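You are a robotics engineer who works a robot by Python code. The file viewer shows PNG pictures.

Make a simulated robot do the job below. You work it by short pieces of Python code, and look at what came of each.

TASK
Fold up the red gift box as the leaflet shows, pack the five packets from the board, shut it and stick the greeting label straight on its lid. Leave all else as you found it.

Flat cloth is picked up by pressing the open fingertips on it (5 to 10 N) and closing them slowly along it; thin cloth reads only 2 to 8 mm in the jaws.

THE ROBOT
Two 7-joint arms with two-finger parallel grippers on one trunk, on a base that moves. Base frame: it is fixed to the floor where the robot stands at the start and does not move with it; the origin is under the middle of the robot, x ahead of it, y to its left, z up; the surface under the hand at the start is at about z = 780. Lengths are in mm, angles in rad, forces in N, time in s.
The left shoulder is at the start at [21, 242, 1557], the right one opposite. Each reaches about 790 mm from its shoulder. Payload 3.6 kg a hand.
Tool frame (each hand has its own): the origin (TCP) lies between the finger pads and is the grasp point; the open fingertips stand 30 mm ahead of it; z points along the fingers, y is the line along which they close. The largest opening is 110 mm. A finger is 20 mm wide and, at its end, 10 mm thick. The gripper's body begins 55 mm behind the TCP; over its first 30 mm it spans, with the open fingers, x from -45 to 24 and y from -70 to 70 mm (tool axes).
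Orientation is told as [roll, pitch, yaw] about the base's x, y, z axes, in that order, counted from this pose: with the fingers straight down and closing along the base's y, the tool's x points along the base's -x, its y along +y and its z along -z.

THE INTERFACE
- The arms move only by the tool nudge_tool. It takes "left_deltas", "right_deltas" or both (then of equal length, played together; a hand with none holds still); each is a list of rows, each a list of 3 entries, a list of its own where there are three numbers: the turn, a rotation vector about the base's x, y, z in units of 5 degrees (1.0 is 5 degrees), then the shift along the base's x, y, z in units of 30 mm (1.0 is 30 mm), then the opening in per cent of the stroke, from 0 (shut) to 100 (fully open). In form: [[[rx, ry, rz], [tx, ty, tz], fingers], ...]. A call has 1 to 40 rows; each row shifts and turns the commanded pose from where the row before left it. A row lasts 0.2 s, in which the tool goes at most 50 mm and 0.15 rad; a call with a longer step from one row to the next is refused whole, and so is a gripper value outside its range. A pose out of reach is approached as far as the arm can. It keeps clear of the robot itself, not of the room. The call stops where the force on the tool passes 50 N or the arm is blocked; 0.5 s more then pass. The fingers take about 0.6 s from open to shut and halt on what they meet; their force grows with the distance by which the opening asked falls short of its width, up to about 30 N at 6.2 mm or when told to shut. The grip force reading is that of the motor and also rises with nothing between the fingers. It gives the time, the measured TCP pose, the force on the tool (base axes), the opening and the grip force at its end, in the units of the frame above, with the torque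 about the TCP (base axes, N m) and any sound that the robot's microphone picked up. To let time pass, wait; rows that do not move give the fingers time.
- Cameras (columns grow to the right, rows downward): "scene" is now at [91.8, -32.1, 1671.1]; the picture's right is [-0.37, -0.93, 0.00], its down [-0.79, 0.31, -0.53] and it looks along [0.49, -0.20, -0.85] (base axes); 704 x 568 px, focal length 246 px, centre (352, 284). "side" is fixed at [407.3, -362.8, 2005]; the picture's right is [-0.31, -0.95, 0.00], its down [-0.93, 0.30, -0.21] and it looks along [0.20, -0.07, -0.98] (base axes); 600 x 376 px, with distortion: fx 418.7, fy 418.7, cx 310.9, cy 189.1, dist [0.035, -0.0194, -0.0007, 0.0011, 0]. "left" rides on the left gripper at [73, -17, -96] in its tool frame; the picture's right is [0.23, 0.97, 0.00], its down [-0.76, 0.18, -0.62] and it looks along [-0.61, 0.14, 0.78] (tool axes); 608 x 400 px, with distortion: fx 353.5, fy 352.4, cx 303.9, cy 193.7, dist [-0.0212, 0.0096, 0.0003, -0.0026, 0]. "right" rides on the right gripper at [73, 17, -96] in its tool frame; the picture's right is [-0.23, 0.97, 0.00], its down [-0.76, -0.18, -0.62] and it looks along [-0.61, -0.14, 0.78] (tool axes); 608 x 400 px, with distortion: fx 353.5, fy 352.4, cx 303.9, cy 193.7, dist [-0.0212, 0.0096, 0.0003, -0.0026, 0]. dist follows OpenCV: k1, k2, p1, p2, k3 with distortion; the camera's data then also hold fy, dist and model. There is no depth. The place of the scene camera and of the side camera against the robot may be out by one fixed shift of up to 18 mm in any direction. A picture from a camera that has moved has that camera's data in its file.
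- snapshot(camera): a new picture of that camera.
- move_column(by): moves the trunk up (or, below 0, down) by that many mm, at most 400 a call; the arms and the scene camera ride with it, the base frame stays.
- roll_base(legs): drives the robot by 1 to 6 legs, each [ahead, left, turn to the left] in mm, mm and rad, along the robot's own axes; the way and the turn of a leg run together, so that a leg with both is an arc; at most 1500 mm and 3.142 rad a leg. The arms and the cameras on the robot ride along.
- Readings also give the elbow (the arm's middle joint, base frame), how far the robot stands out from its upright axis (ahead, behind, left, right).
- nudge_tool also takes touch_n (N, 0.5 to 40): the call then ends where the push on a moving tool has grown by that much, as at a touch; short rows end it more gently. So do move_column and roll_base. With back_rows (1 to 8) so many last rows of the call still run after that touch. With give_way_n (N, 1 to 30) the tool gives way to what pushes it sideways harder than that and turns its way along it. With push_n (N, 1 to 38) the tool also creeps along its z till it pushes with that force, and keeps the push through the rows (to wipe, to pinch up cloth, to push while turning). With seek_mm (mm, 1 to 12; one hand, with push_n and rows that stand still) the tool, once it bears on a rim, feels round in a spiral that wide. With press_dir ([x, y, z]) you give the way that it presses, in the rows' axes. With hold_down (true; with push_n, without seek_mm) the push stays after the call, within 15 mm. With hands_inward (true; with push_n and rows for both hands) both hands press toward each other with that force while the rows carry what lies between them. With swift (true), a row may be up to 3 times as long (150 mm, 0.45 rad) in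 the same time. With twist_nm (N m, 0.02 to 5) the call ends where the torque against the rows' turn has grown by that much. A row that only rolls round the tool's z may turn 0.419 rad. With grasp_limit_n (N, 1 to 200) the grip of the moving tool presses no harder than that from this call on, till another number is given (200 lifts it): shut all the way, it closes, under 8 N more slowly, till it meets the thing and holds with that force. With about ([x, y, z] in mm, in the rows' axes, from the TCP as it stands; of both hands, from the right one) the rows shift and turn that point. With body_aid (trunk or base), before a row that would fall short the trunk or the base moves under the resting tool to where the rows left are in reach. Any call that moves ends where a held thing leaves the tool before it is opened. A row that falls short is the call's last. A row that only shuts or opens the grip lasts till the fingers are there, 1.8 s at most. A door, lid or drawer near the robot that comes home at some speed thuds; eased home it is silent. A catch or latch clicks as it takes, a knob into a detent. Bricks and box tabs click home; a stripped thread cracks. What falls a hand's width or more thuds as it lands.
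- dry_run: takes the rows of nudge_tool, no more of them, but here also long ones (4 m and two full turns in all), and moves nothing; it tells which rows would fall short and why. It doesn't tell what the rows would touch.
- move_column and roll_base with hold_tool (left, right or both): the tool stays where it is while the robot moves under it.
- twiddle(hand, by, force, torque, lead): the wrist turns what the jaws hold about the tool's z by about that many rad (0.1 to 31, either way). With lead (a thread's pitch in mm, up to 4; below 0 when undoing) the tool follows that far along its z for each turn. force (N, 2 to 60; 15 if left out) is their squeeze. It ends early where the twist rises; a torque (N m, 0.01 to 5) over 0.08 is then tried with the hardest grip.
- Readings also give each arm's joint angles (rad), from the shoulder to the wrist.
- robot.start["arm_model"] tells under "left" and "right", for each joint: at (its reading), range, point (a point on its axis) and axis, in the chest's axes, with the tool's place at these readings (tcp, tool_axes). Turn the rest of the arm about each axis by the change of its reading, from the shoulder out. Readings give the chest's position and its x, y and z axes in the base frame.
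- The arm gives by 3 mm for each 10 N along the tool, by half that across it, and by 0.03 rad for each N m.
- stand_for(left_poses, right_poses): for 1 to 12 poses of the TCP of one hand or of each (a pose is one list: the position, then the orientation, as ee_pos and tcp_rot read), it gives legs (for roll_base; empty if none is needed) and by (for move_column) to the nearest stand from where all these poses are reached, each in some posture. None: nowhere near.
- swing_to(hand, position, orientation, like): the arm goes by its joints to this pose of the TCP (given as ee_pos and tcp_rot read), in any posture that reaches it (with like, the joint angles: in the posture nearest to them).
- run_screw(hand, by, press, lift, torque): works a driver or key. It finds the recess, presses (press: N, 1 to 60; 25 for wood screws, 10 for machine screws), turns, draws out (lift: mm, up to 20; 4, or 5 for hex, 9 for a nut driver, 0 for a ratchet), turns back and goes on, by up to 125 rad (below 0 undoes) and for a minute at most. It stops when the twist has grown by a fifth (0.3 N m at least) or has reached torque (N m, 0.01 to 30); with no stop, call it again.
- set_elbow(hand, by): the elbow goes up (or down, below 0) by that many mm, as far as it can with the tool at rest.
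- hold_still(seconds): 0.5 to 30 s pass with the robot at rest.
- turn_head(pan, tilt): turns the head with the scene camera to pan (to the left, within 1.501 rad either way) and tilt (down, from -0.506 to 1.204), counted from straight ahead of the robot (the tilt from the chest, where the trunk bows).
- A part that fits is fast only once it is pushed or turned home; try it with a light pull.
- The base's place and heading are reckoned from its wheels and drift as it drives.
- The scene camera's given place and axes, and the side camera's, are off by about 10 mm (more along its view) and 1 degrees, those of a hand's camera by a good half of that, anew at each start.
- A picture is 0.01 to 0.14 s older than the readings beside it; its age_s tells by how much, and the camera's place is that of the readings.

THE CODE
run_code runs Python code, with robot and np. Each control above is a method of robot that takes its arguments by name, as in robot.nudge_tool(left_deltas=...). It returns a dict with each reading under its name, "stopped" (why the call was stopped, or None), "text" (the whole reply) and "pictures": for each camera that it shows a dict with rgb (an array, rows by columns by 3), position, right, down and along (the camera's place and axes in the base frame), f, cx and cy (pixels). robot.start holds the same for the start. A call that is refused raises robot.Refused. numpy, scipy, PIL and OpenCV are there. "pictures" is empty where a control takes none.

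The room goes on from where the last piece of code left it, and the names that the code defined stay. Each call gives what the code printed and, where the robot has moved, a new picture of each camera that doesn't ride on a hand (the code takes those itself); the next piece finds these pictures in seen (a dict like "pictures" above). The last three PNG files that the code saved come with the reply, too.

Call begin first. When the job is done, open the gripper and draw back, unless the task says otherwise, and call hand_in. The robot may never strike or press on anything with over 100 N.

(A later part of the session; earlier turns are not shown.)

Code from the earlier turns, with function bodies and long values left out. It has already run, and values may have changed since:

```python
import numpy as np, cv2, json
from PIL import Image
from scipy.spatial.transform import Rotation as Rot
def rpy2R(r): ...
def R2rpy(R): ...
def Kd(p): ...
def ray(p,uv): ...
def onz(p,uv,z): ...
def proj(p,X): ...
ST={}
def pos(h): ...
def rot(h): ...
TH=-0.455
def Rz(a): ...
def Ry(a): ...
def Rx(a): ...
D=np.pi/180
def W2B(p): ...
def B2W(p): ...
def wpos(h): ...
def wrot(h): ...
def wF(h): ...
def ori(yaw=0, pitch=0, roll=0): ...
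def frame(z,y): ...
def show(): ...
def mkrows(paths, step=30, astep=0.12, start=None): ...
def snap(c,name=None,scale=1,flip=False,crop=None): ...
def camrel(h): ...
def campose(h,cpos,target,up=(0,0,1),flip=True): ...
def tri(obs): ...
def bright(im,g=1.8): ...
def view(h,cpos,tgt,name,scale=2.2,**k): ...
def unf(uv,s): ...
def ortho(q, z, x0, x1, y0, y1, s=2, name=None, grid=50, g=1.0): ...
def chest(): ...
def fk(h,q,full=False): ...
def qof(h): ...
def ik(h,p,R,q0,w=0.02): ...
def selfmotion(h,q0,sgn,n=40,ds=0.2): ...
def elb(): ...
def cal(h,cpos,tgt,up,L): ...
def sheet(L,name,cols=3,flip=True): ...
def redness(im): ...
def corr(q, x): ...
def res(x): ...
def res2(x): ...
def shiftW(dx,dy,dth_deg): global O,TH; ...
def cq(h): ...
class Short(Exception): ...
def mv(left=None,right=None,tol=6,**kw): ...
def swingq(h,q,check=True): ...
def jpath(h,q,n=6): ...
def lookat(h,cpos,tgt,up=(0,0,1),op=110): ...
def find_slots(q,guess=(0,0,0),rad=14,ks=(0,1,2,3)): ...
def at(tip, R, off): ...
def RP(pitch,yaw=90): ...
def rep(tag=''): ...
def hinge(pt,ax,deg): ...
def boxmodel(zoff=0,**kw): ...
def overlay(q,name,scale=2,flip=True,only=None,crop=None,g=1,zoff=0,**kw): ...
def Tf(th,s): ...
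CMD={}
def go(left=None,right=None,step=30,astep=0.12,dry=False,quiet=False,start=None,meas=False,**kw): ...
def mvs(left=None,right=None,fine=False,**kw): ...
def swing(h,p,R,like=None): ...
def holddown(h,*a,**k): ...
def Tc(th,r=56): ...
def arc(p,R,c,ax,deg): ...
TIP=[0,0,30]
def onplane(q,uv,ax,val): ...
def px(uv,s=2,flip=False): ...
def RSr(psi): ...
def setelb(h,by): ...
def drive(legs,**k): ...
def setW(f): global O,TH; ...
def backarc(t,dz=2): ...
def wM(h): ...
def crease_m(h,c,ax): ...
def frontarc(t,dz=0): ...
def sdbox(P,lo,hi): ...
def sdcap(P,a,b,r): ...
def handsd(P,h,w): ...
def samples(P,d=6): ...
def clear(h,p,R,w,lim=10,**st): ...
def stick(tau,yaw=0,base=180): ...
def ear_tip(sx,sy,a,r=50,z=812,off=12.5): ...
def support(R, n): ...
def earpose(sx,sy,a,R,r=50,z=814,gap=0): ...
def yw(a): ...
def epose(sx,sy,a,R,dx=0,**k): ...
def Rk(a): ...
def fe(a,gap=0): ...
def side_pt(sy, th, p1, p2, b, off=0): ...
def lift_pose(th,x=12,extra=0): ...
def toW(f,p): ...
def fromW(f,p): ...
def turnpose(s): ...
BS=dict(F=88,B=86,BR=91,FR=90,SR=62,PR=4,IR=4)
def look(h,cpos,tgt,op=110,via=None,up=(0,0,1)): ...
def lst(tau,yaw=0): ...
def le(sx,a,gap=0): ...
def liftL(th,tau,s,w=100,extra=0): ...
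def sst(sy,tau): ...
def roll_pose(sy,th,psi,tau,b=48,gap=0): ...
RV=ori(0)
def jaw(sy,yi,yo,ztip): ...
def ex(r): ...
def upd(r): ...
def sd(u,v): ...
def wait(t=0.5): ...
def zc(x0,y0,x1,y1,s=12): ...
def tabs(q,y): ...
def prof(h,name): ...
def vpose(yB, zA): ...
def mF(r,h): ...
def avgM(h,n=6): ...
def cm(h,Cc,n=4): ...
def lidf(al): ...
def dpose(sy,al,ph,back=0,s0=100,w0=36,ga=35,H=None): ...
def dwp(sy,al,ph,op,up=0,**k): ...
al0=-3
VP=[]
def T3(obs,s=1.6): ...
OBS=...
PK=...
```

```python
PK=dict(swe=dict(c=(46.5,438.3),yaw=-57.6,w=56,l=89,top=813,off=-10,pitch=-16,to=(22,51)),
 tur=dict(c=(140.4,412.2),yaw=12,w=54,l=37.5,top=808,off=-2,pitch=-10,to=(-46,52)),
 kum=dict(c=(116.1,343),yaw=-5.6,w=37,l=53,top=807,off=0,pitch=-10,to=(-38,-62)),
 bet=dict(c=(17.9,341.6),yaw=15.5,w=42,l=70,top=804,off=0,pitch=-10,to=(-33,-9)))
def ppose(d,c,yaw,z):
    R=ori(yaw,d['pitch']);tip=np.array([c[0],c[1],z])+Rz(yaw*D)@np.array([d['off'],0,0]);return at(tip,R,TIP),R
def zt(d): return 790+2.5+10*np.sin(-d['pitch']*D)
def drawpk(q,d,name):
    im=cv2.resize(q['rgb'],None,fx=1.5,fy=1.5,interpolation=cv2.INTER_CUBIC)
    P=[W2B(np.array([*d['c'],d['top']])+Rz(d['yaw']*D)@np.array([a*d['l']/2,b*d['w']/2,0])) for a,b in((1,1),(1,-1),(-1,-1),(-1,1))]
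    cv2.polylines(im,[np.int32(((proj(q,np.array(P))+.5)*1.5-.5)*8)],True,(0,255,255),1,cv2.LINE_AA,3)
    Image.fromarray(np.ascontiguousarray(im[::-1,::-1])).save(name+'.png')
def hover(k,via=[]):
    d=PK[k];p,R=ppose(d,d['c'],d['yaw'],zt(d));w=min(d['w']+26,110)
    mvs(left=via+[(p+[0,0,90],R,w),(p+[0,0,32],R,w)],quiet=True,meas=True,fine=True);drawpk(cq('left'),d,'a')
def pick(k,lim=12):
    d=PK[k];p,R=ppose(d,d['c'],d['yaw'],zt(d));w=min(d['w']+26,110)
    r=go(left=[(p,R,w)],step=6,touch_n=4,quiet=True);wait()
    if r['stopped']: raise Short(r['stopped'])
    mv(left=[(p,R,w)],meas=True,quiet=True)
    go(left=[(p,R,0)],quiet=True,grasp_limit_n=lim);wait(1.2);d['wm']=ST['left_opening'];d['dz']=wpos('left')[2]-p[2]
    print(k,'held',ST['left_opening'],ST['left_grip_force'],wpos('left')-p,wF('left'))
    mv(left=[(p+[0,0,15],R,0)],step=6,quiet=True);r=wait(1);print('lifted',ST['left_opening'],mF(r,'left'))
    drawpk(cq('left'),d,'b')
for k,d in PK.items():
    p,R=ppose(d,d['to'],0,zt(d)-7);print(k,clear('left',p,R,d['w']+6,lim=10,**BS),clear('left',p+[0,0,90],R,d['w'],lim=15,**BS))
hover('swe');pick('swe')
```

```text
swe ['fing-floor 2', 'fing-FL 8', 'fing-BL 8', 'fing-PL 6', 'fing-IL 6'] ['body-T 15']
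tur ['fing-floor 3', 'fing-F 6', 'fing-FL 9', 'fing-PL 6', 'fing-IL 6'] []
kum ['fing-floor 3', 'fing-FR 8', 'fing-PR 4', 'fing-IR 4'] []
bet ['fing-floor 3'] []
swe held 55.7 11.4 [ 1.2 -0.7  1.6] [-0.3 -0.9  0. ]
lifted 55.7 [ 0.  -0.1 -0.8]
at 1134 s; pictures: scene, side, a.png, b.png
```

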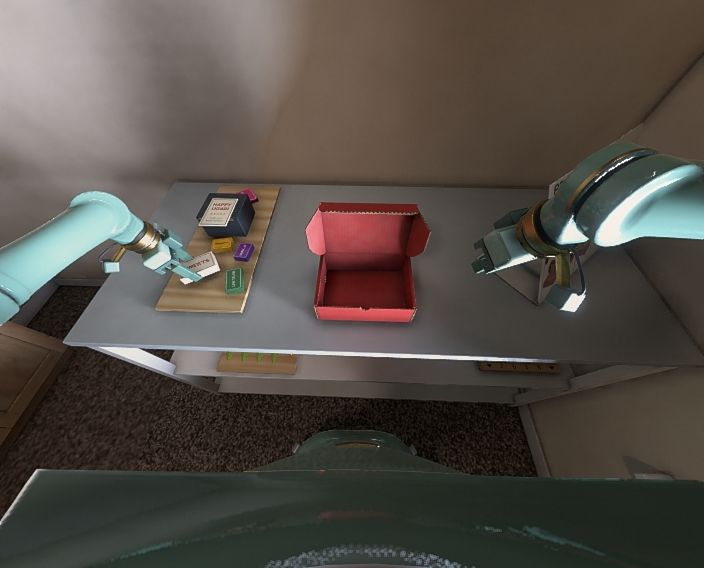

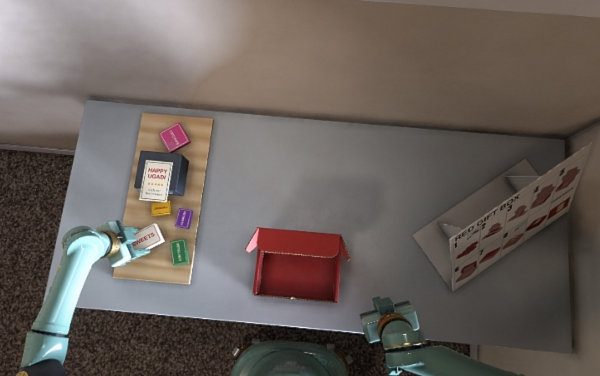

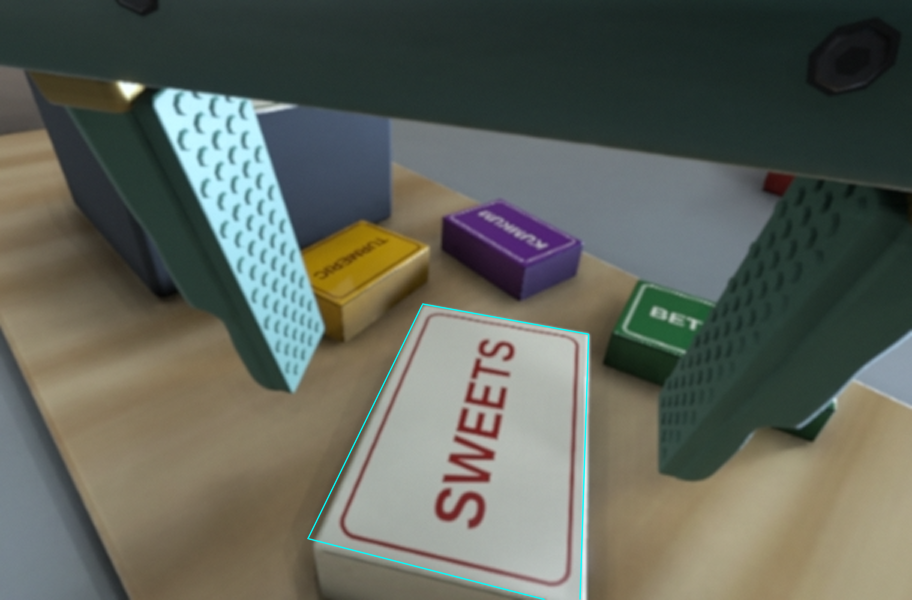

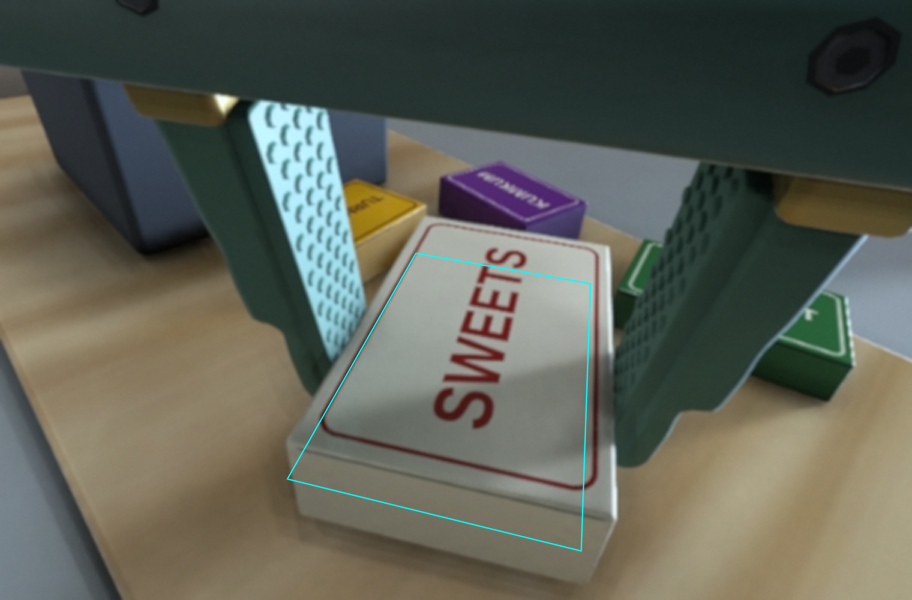

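```python
def carry(k,via=None):
    d=PK[k];p,R=ppose(d,d['c'],d['yaw'],zt(d));p2,R2=ppose(d,d['to'],0,zt(d)-7+d['dz'])
    if via is None: via=[(p+[-8,0,50],R,0),(p+[-25,0,105],R,0)]
    mvs(left=via+[(np.array([-60,220,935.]),R2,0),(np.array([min(p2[0],-45),p2[1],920.]),R2,0),(p2+[0,0,85],R2,0)],quiet=True,step=25,fine=True)
    print('over box',ST['left_opening'],wpos('left'));overlay(cq('left'),'a',scale=1.5,g=1.2,**BS)
def place(k):
    d=PK[k];p2,R2=ppose(d,d['to'],0,zt(d)-7+d['dz'])
    r=go(left=[(p2+[0,0,8],R2,0)],step=8,touch_n=4,quiet=True);wait()
    if r['stopped']: show();raise Short(r['stopped'])
    mv(left=[(p2+[0,0,6],R2,0)],quiet=True,meas=True)
    r=go(left=[(p2-[0,0,5],R2,0)],step=1.5,touch_n=2.5,quiet=True);r=wait();p=wpos('left');print('down at',p-p2,mF(r,'left'))
    w=d['wm']+7
    go(left=[(p,R2,w)],quiet=True,meas=True);wait(.8);print('open',ST['left_opening'],wF('left'))
    mvs(left=[(p+[0,0,30],R2,w),(p+[-8,0,95],R2,w)],quiet=True,step=12)
    overlay(cq('left'),'b',scale=1.5,g=1.2,only=['no'],**BS)
carry('swe')
```

```text
over box 55.7 [  2.5  49.2 904.9]
at 1141 s; pictures: scene, side, a.png
```

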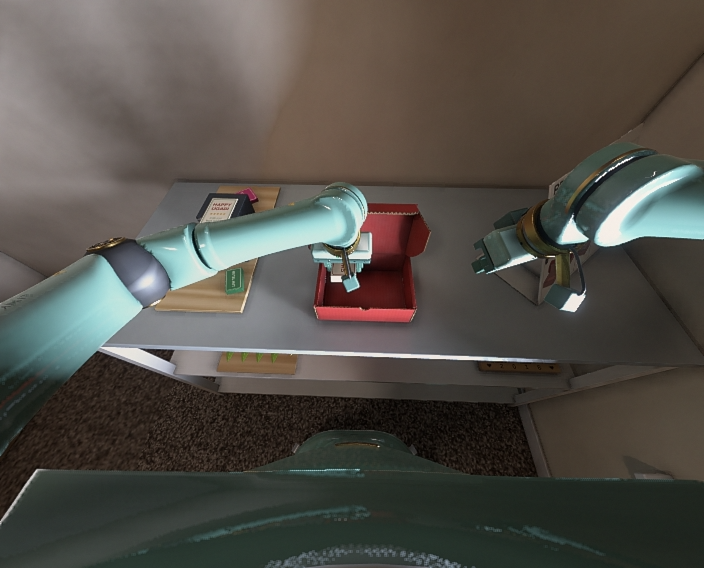

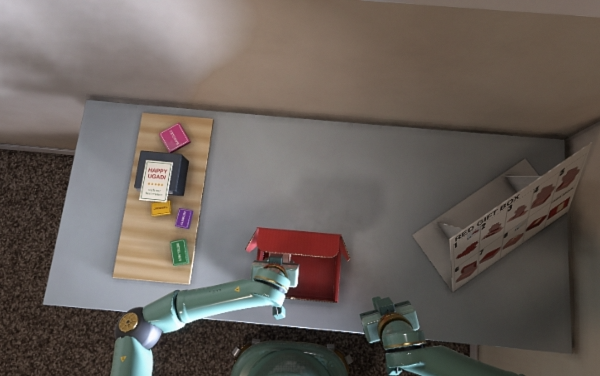

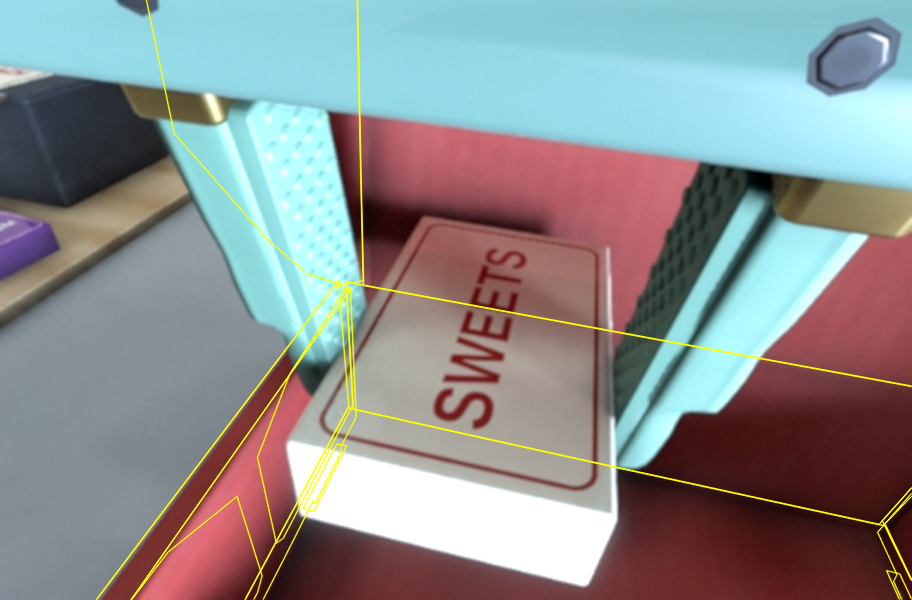

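```python
place('swe')
d=PK['tur'];p,R=ppose(d,d['c'],d['yaw'],zt(d))
def leave(): 
    p=wpos('left');R=wrot('left');w=ST['left_opening']
    return [(np.array([min(p[0],-45),p[1],935.]),R,w),(np.array([-55,220,945.]),R,w)]
hover('tur',via=leave()+[(p+[-50,0,110],R,80)]);show();elb()
```

```text
down at [ 0.9 -1.2 -1. ] [ 0.3 -0.2 -0.8]
open 62.5 [-0.6  0.2  0. ]
l [133.3 409.2 855.5] rpy [-0.1 -9.7 12. ] F [-0.3  0.6  0.7] M [0.0, 0.03, -0.02] op 79.6 gf 0.1
r [ -71.6 -200.4 1009.7] rpy [ -0.1 -20.1  20. ] F [ 0.1 -0.3 -0.4] M [0.0, -0.02, -0.03] op 0.3 gf 23.8
stopped None t 1158.4
left [1.19, 0.57, -1.06, 0.76, 1.5, -1.5, 0.75] [-184.   403.3 1098.8]
right [1.79, 1.08, -1.8, 2.34, 1.63, -1.46, 1.42] [-240.6 -490.8 1228.8]
at 1158 s; pictures: scene, side, b.png, a.png
```

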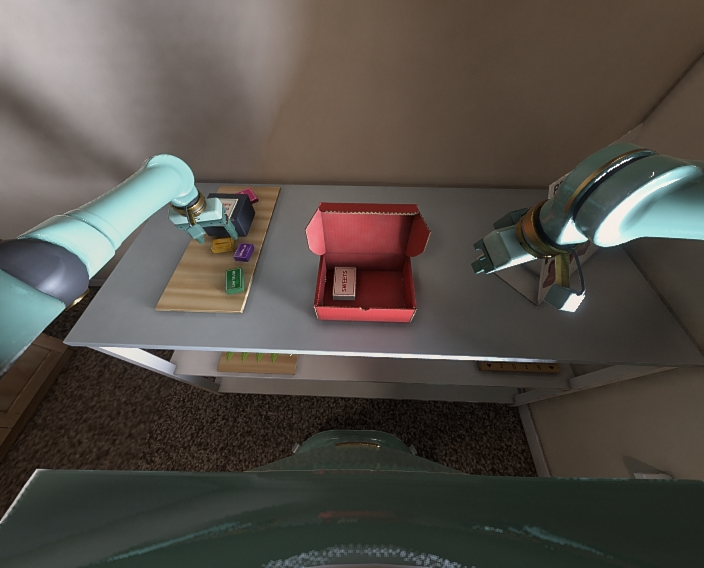

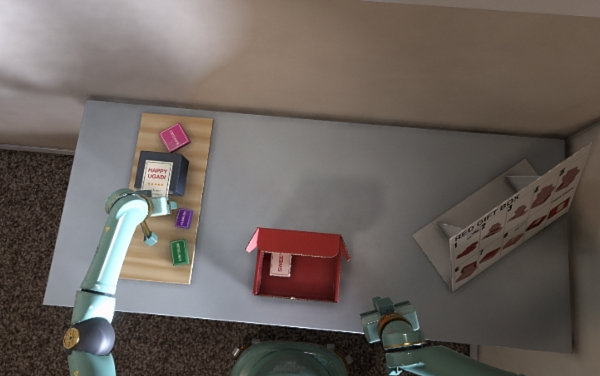

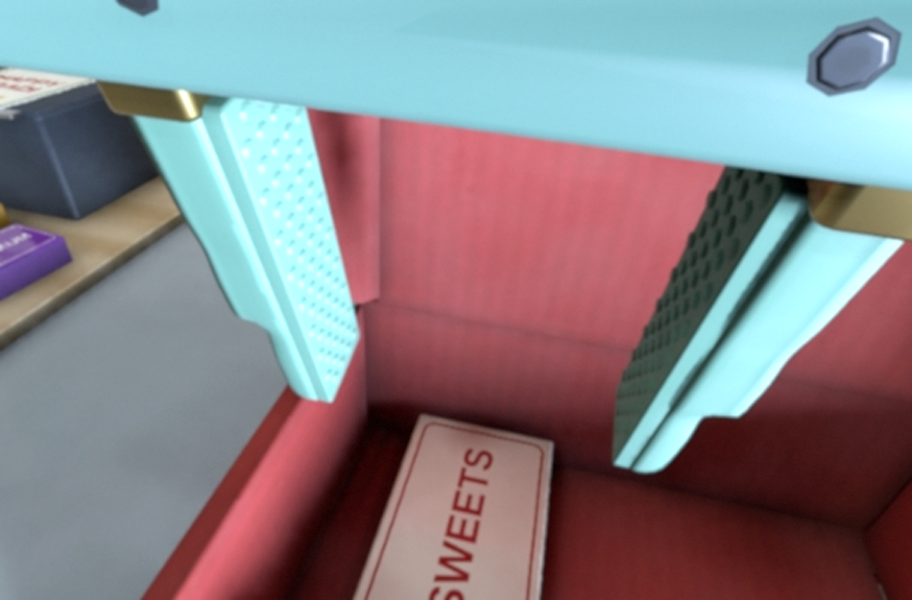

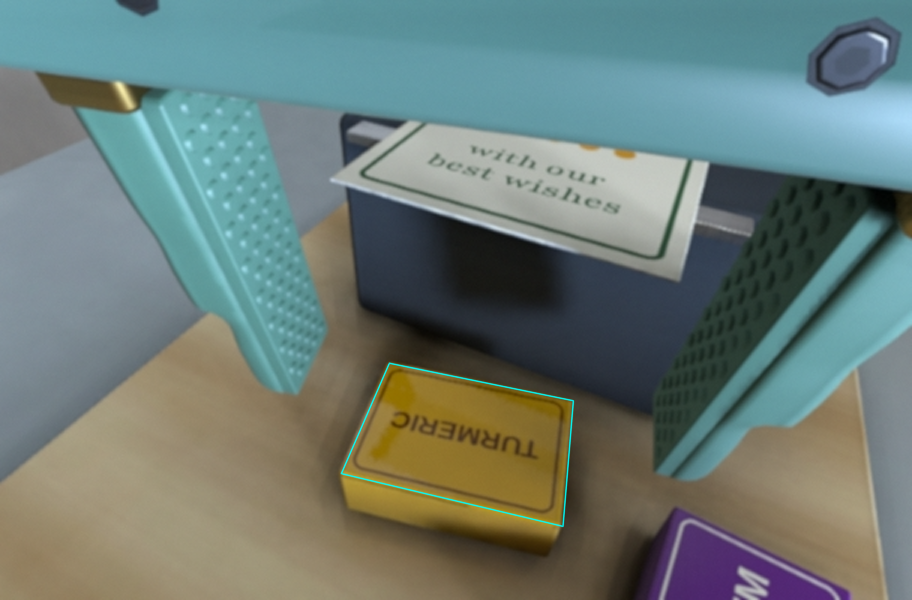

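```python
def pick(k,lim=12,extra=26):
    d=PK[k];p,R=ppose(d,d['c'],d['yaw'],zt(d));w=min(d['w']+extra,110)
    r=go(left=[(p,R,w)],step=6,touch_n=4,quiet=True);wait()
    if r['stopped']: raise Short(r['stopped'])
    mv(left=[(p,R,w)],meas=True,quiet=True)
    go(left=[(p,R,0)],quiet=True,grasp_limit_n=lim);wait(1.2);d['wm']=ST['left_opening'];d['dz']=wpos('left')[2]-p[2]
    print(k,'held',ST['left_opening'],ST['left_grip_force'],wpos('left')-p,wF('left'))
    if abs(d['wm']-d['w'])>6: raise Short('width')
    mv(left=[(p+[-3,0,15],R,0)],step=6,quiet=True);r=wait(1);print('lifted',ST['left_opening'],mF(r,'left'))
    drawpk(cq('left'),d,'c')
pick('tur',extra=16)
carry('tur',via=[(p+[-40,0,28],R,0),(p+[-55,0,105],R,0)])
place('tur')
```

```text
tur held 53.3 11.4 [-1.6  0.5  0.6] [ 0.  -0.1  1.4]
lifted 53.3 [-0.2  0.1  0. ]
over box 53.3 [-53.5  52.7 902.3]
down at [ 0.  -1.1 -0.8] [-0.3  0.   0.8]
open 60.0 [-0.7 -0.2 -0.4]
at 1185 s; pictures: scene, side, c.png, a.png, b.png
```

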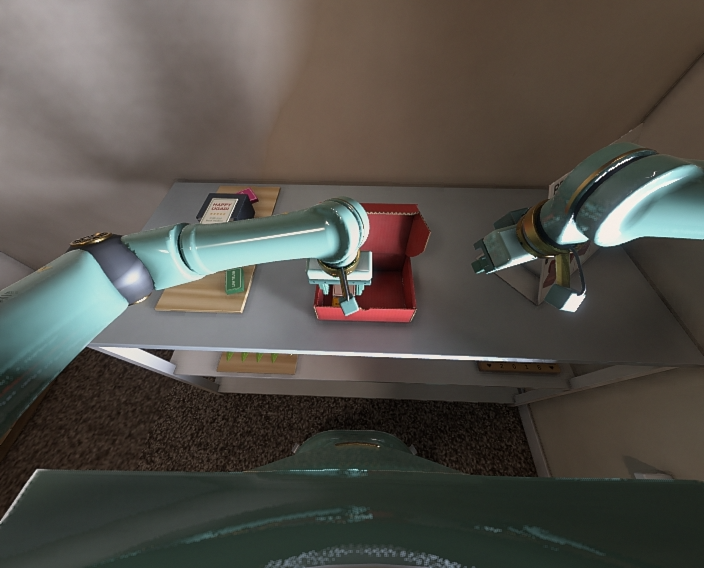

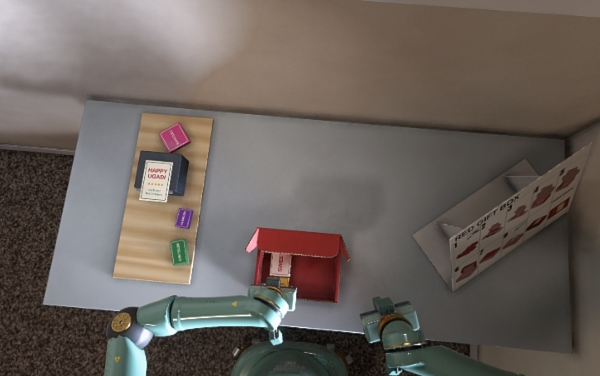

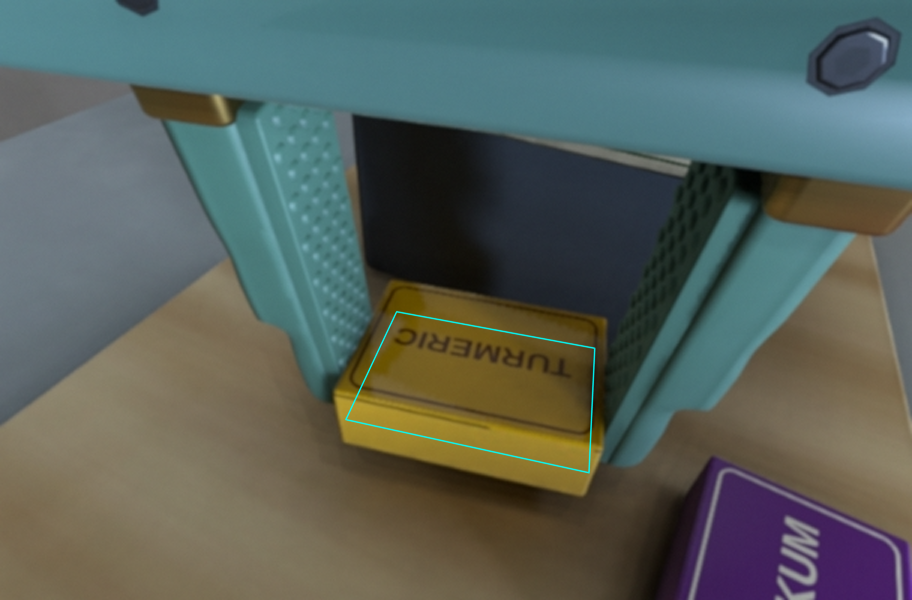

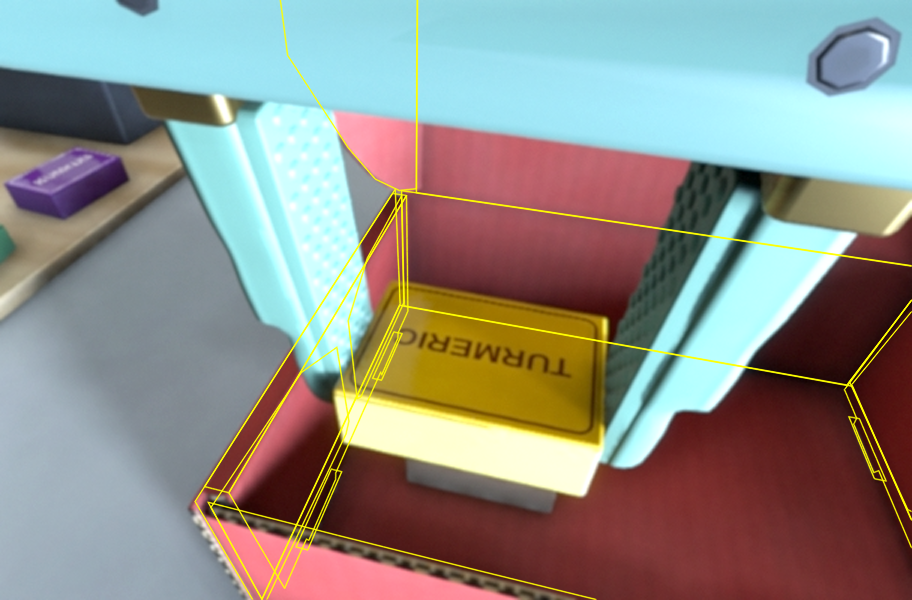

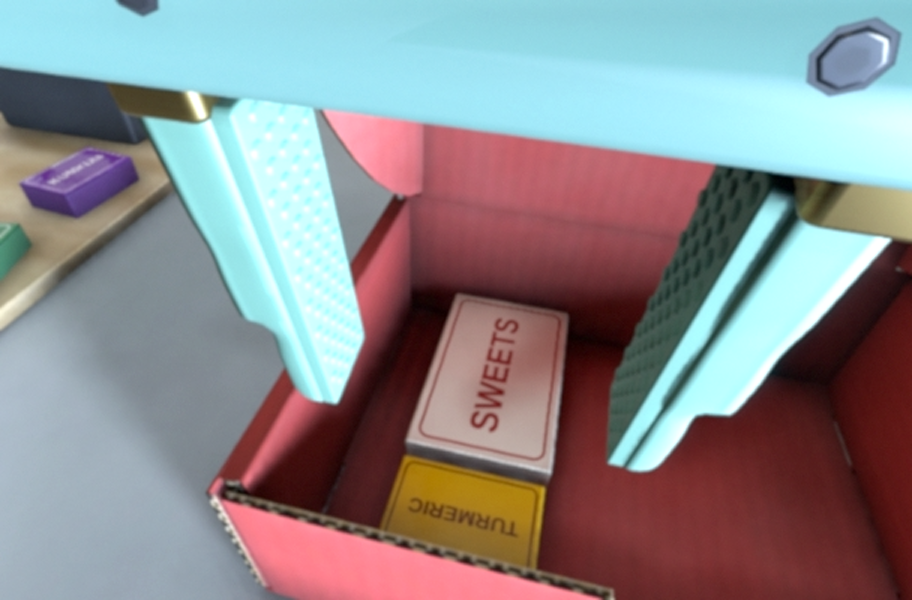

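```python
mvs(right=[(np.array([-90,-285,1000.]),ori(20,-10),0)],quiet=True,meas=True)
d=PK['kum'];p,R=ppose(d,d['c'],d['yaw'],zt(d))
hover('kum',via=leave());pick('kum',extra=20)
carry('kum');elb()
place('kum')
```

```text
kum held 37.1 10.8 [ 1.2 -1.2 -1.5] [0.1 0.9 0.9]
lifted 37.1 [-0.  -0.  -0.5]
over box 37.1 [-41.1 -61.7 899.8]
left [1.22, -0.04, -1.44, 1.43, 1.56, -1.97, 2.04] [-151.4  215.9 1080. ]
right [1.81, 1.29, -1.82, 2.26, 1.87, -1.56, 1.12] [-300.3 -522.3 1222.8]
down at [ 2.6 -0.7  1.6] [ 0.2  0.2 -0.1]
open 44.4 [-0.7 -0.6 -0.2]
at 1218 s; pictures: scene, side, c.png, a.png, b.png
```

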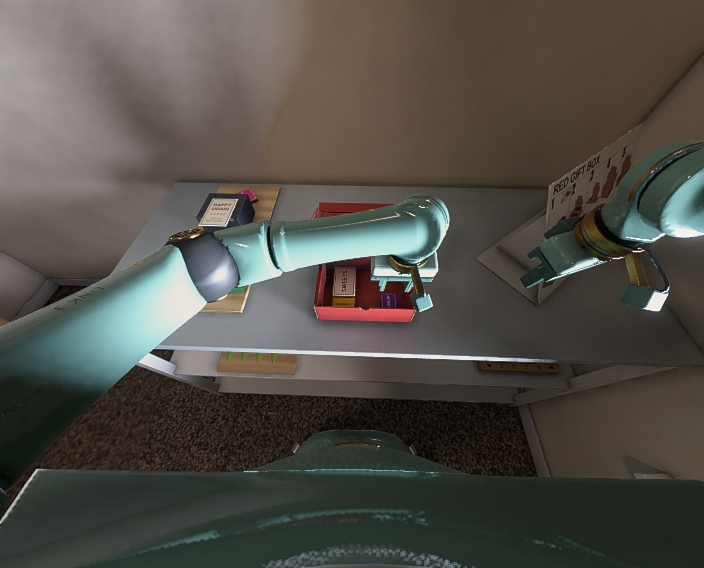

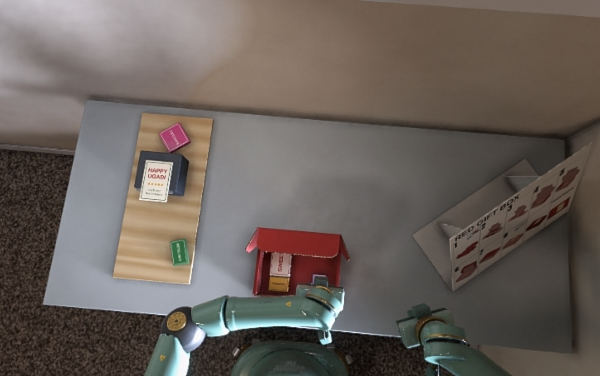

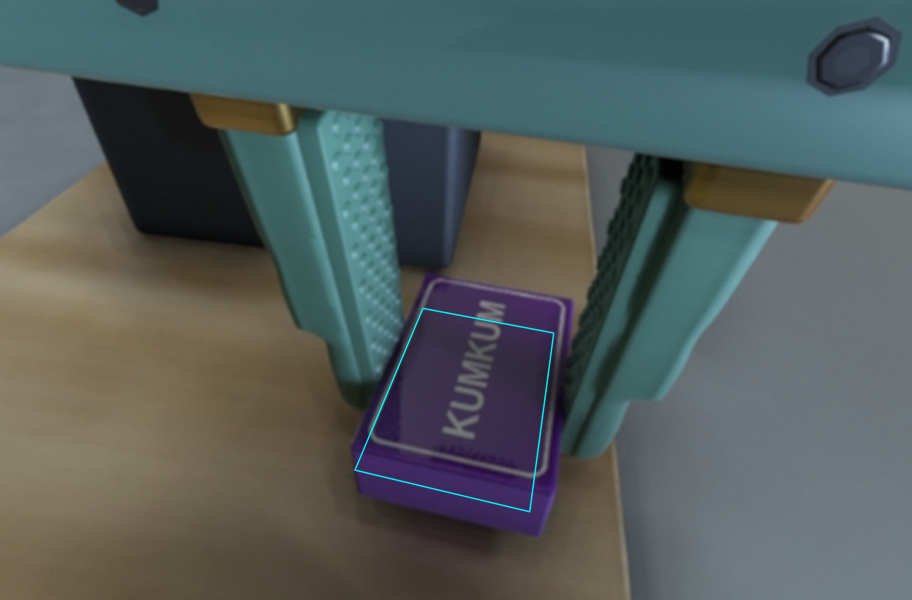

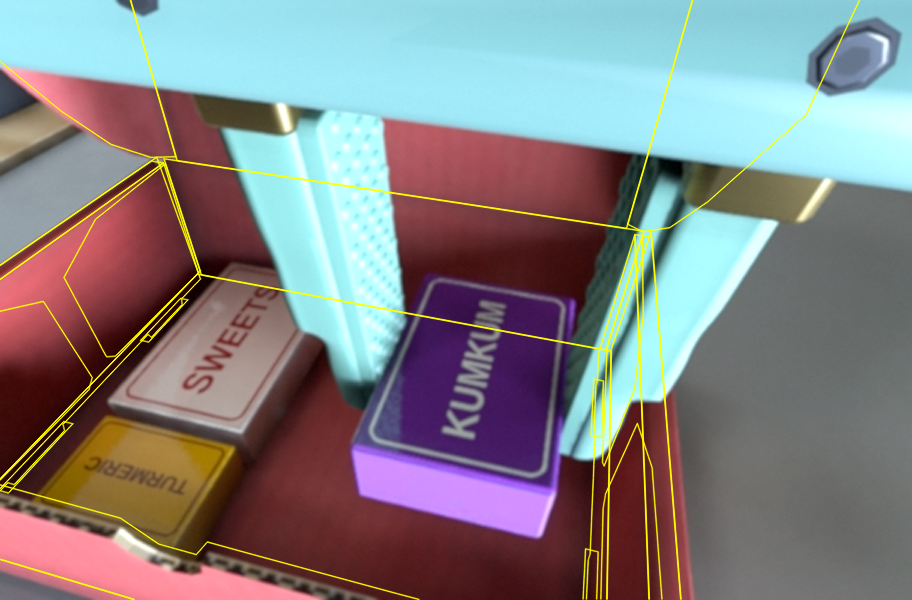

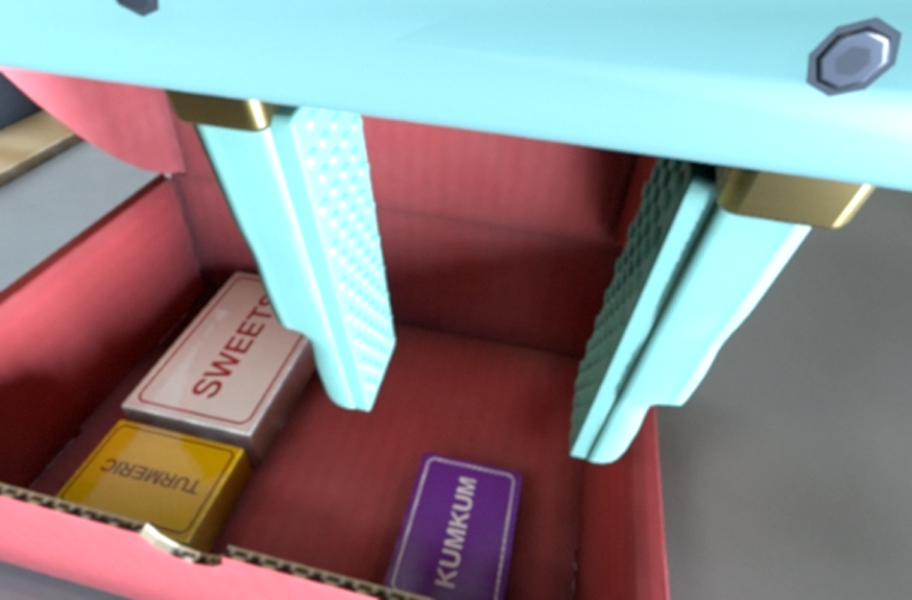

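```python
PK['bet']['to']=(-31,-10)
hover('bet',via=leave());pick('bet',extra=22)
carry('bet');PK['bet']['wm']-=2
place('bet')
```

```text
bet held 41.6 10.8 [ 0.4  0.6 -0.2] [-0.2  0.5 -0.2]
lifted 41.6 [ 0.1 -0.1 -0.4]
over box 41.6 [-38.3  -9.2 900.6]
down at [-2.2 -0.9  0. ] [-0.2 -0.2 -0.2]
open 46.3 [ 0.   0.  -0.1]
at 1248 s; pictures: scene, side, c.png, a.png, b.png
```

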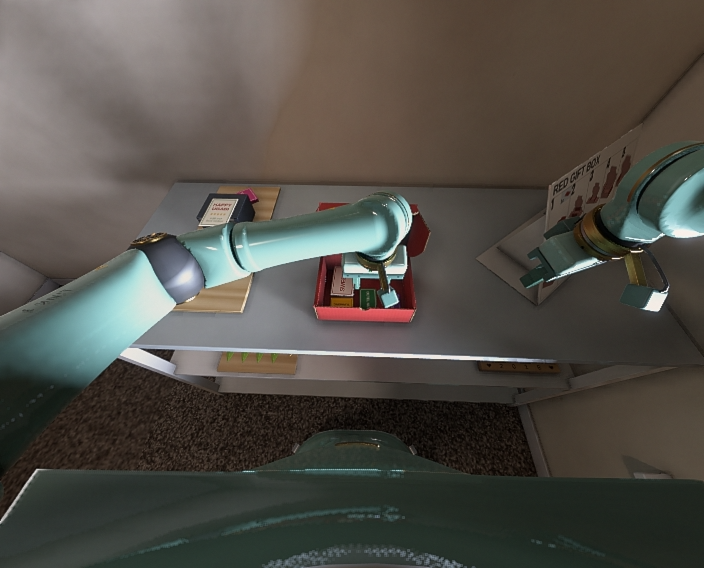

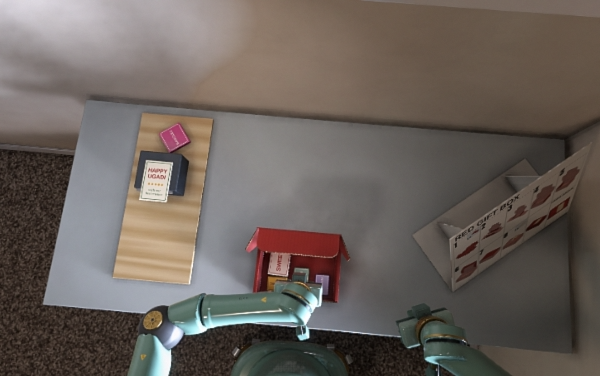

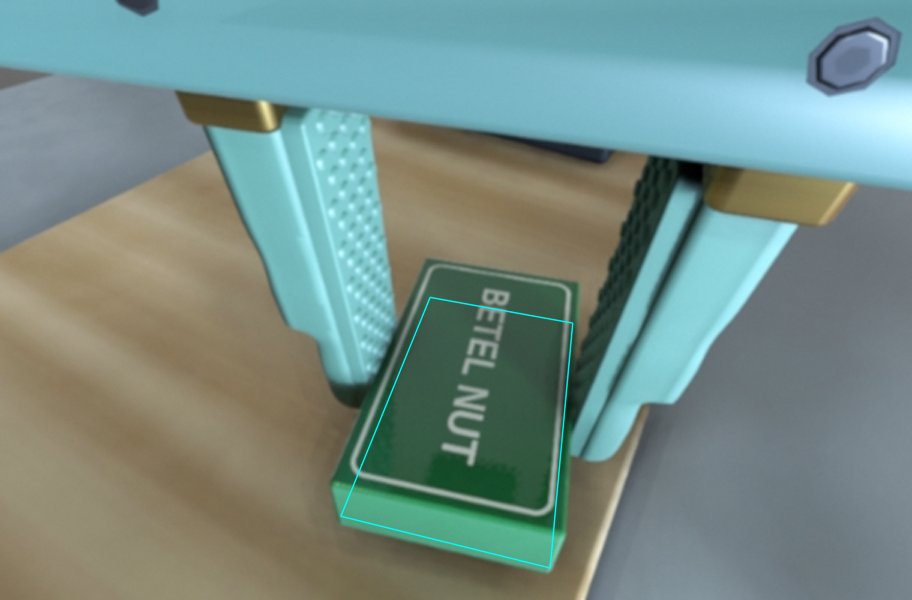

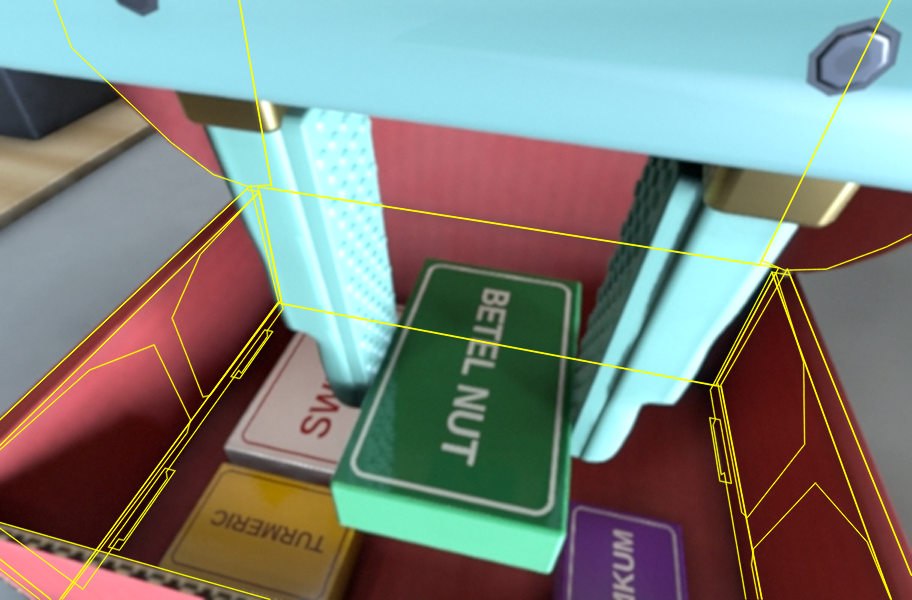

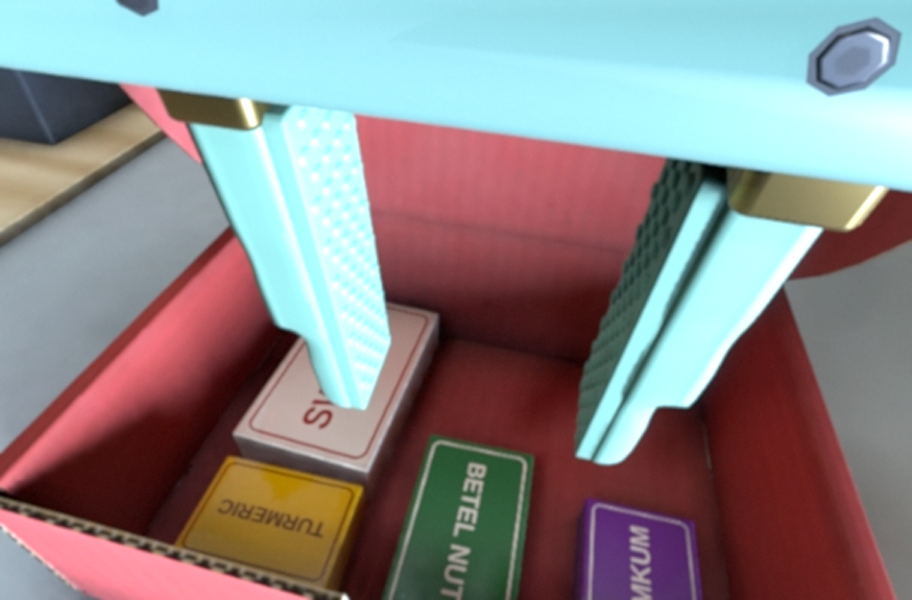

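```python
mvs(left=leave(),quiet=True,meas=True)
qd=cq('side')
Image.fromarray(cv2.resize(qd['rgb'][105:215,125:225],None,fx=8,fy=8,interpolation=cv2.INTER_CUBIC)).save('a.png')
for n,uv,z in(('labFR',(166.5,202),866),('labFL',(138.5,199),866),('p1',(178,122),805),('p2',(190,141),805),('p3',(171,152),805),('p4',(159,134),805)):
    print(n,B2W(onz(qd,uv,z)))
def bpose(p,R):
    M=Rz(TH)@R@RV.T;return list(W2B(p))+list(Rot.from_matrix(M).as_euler('xyz'))
print(bpose(wpos('left'),wrot('left')),ST['left_ee_pos'],ST['left_tcp_rot'])
for yaw,pit in((30,-10),(30,-30),(30,-45)):
    R=ori(yaw,pit);r=robot.stand_for(left_poses=[bpose(np.array([350,405,825.]),R),bpose(np.array([330,395,930.]),R)]);print(yaw,pit,r['text'])
```

```text
labFR [146.6 384.7 866. ]
labFL [147.3 462.6 866. ]
p1 [402.4 414.6 805. ]
p2 [346.4 369.1 805. ]
p3 [306.7 419.7 805. ]
p4 [358.8 464.9 805. ]
[np.float64(480.0), np.float64(-122.60000000000008), np.float64(945.4999999999998), np.float64(0.0010000000000000009), np.float64(-0.17299999999999982), np.float64(-0.412)] [480.0, -122.6, 945.5] [0.001, -0.173, -0.412]
30 -10 legs: [[75.0, 150.0, 0.0], [0.0, 0.0, -0.524]]
by: -200.0
30 -30 legs: [[75.0, 75.0, 0.0], [0.0, 0.0, -0.262]]
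by: -200.0
30 -45 legs: [[75.0, 75.0, 0.0], [0.0, 0.0, -0.262]]
by: -200.0
at 1251 s; pictures: scene, side, a.png
```

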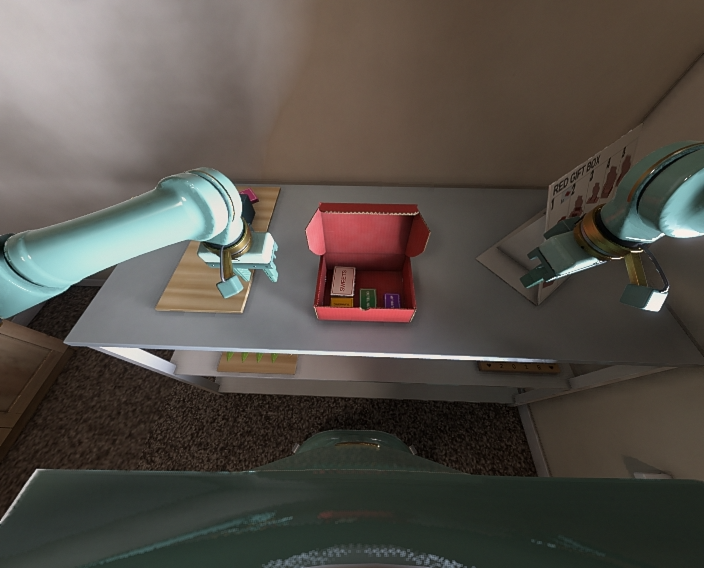

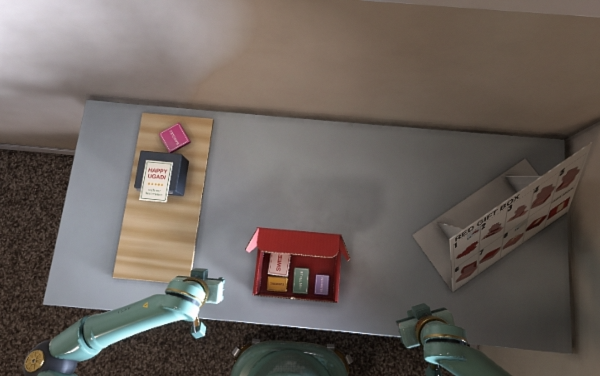

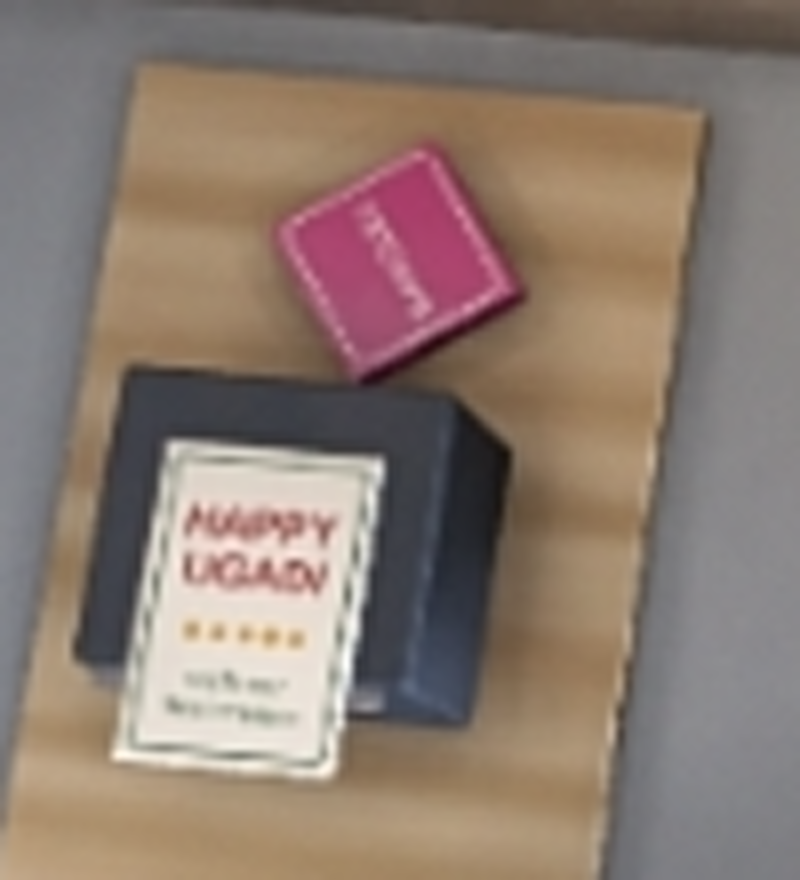

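```python
qs=cq('scene')
print('scene cam',B2W(qs['position']),'base',B2W(list(ST['robot x, y, heading'][:2])+[0]),(ST['robot x, y, heading'][2]-TH)/D,ST['stands out'])
Image.fromarray(cv2.resize(bright(np.ascontiguousarray(qs['rgb'][320:490,40:680]),1.8),None,fx=2.2,fy=2.2,interpolation=cv2.INTER_CUBIC)).save('a.png')
for z in(200,300,400): print(z,'base front side',B2W(onz(qd,(300,341),z)),'scene',B2W(onz(qs,(355,430),z)))
for z in(0,100,200,300,400,500): print(z,'shelf edge a',B2W(onz(qs,(355,377),z)),'b',B2W(onz(qs,(355,394),z)))
print('table edge',B2W(onz(qs,(355,352),780)),B2W(onz(qd,(300,327),780)),B2W(onz(qd,(44,304),780)))
print(robot.start.keys())
```

```text
scene cam [-334.6   12.4 1333.6] base [-489.   12.    0.] 1.0451636044269224 [472.0, 301.0, 523.0, 601.0]
200 base front side [-268.5  -12.1  200. ] scene [-293.7    1.6  200. ]
300 base front side [-254.9  -13.2  300. ] scene [-297.3    2.6  300. ]
400 base front side [-241.4  -14.3  400. ] scene [-300.9    3.5  400. ]
0 shelf edge a [-50.1   3.2   0. ] b [-131.5    2.     0. ]
100 shelf edge a [-71.5   3.9 100. ] b [-146.7    2.8  100. ]
200 shelf edge a [-92.8   4.6 200. ] b [-162.     3.6  200. ]
300 shelf edge a [-114.1    5.3  300. ] b [-177.2    4.4  300. ]
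400 shelf edge a [-135.5    6.   400. ] b [-192.4    5.1  400. ]
500 shelf edge a [-156.8    6.7  500. ] b [-207.7    5.9  500. ]
table edge [-162.2    9.4  780. ] [-153.3  -14.8  780. ] [-160.9  704.9  780. ]
dict_keys(['stopped', 'text', 'clock', 'left_ee_pos', 'left_tcp_rot', 'left_force', 'left_moment', 'left_opening', 'left_grip_force', 'left_joint angles', 'left_elbow', 'right_ee_pos', 'right_tcp_rot', 'right_force', 'right_moment', 'right_opening', 'right_grip_force', 'right_joint angles', 'right_elbow', 'trunk travel left (down, up)', 'robot x, y, heading', 'stands out', 'chest position', 'chest axes', 'head pan, tilt', 'pictures', 'arm_model'])
at 1251 s; pictures: a.png
```

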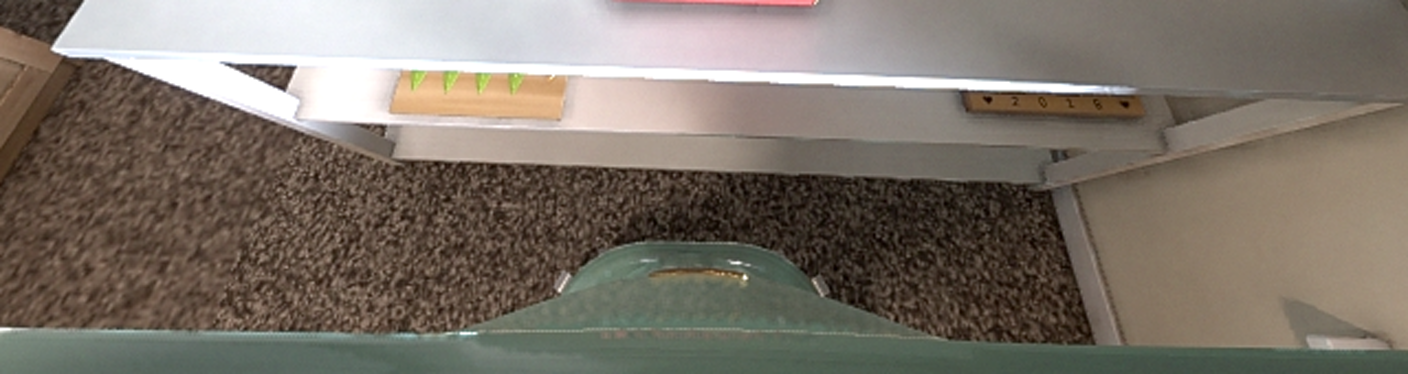

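```python
mvs(left=[(np.array([60,380,1000.]),ori(20,-15),95)],right=[(np.array([-40,-265,1070.]),ori(20,-30),0)],quiet=True,meas=True)
def shoulders():
    return [fk(h,qof(h),True)[2][1] for h in('left','right')]
print(shoulders())
for i in range(2):
    r=upd(robot.move_column(by=-100,hold_tool='both'));CMD.clear()
    print(r['stopped'],ST['trunk travel left (down, up)'],B2W(ST['chest position']),shoulders(),ST['chest axes'][0],wpos('left'),wpos('right'));elb()
    if r['stopped']: break
```

```text
[array([-429.8,  252.1, 1217.9]), array([-420. , -231.2, 1218. ])]
None [-234.0, 529.0] [-411.1   10.9 1121.6] [array([-396.8,  253.1, 1117.6]), array([-387. , -230.2, 1117.7])] [0.9027, -0.3743, -0.212] [ 61.9 382.8 996.6] [ -39.4 -264.4 1069.7]
left [1.52, 1.02, -1.02, 1.74, 2.04, -2.2, 1.72] [-219.3  509.2 1086.6]
right [2.17, 1.34, -1.52, 2.33, 2.12, -1.69, 1.21] [-290.5 -525.7 1156.1]
None [-134.0, 629.0] [-367.5   11.6 1022.1] [array([-353.8,  253.7, 1015.8]), array([-344. , -229.6, 1015.9])] [0.8716, -0.3614, -0.3313] [ 59.1 382.6 998.3] [ -41.2 -265.2 1070.4]
left [1.98, 1.07, -1.13, 1.8, 2.46, -2.49, 1.97] [-190.4  518.4 1042. ]
right [2.56, 1.28, -1.4, 2.24, 2.56, -2.02, 1.39] [-249.5 -517.6 1091.1]
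at 1258 s; pictures: scene, side
```

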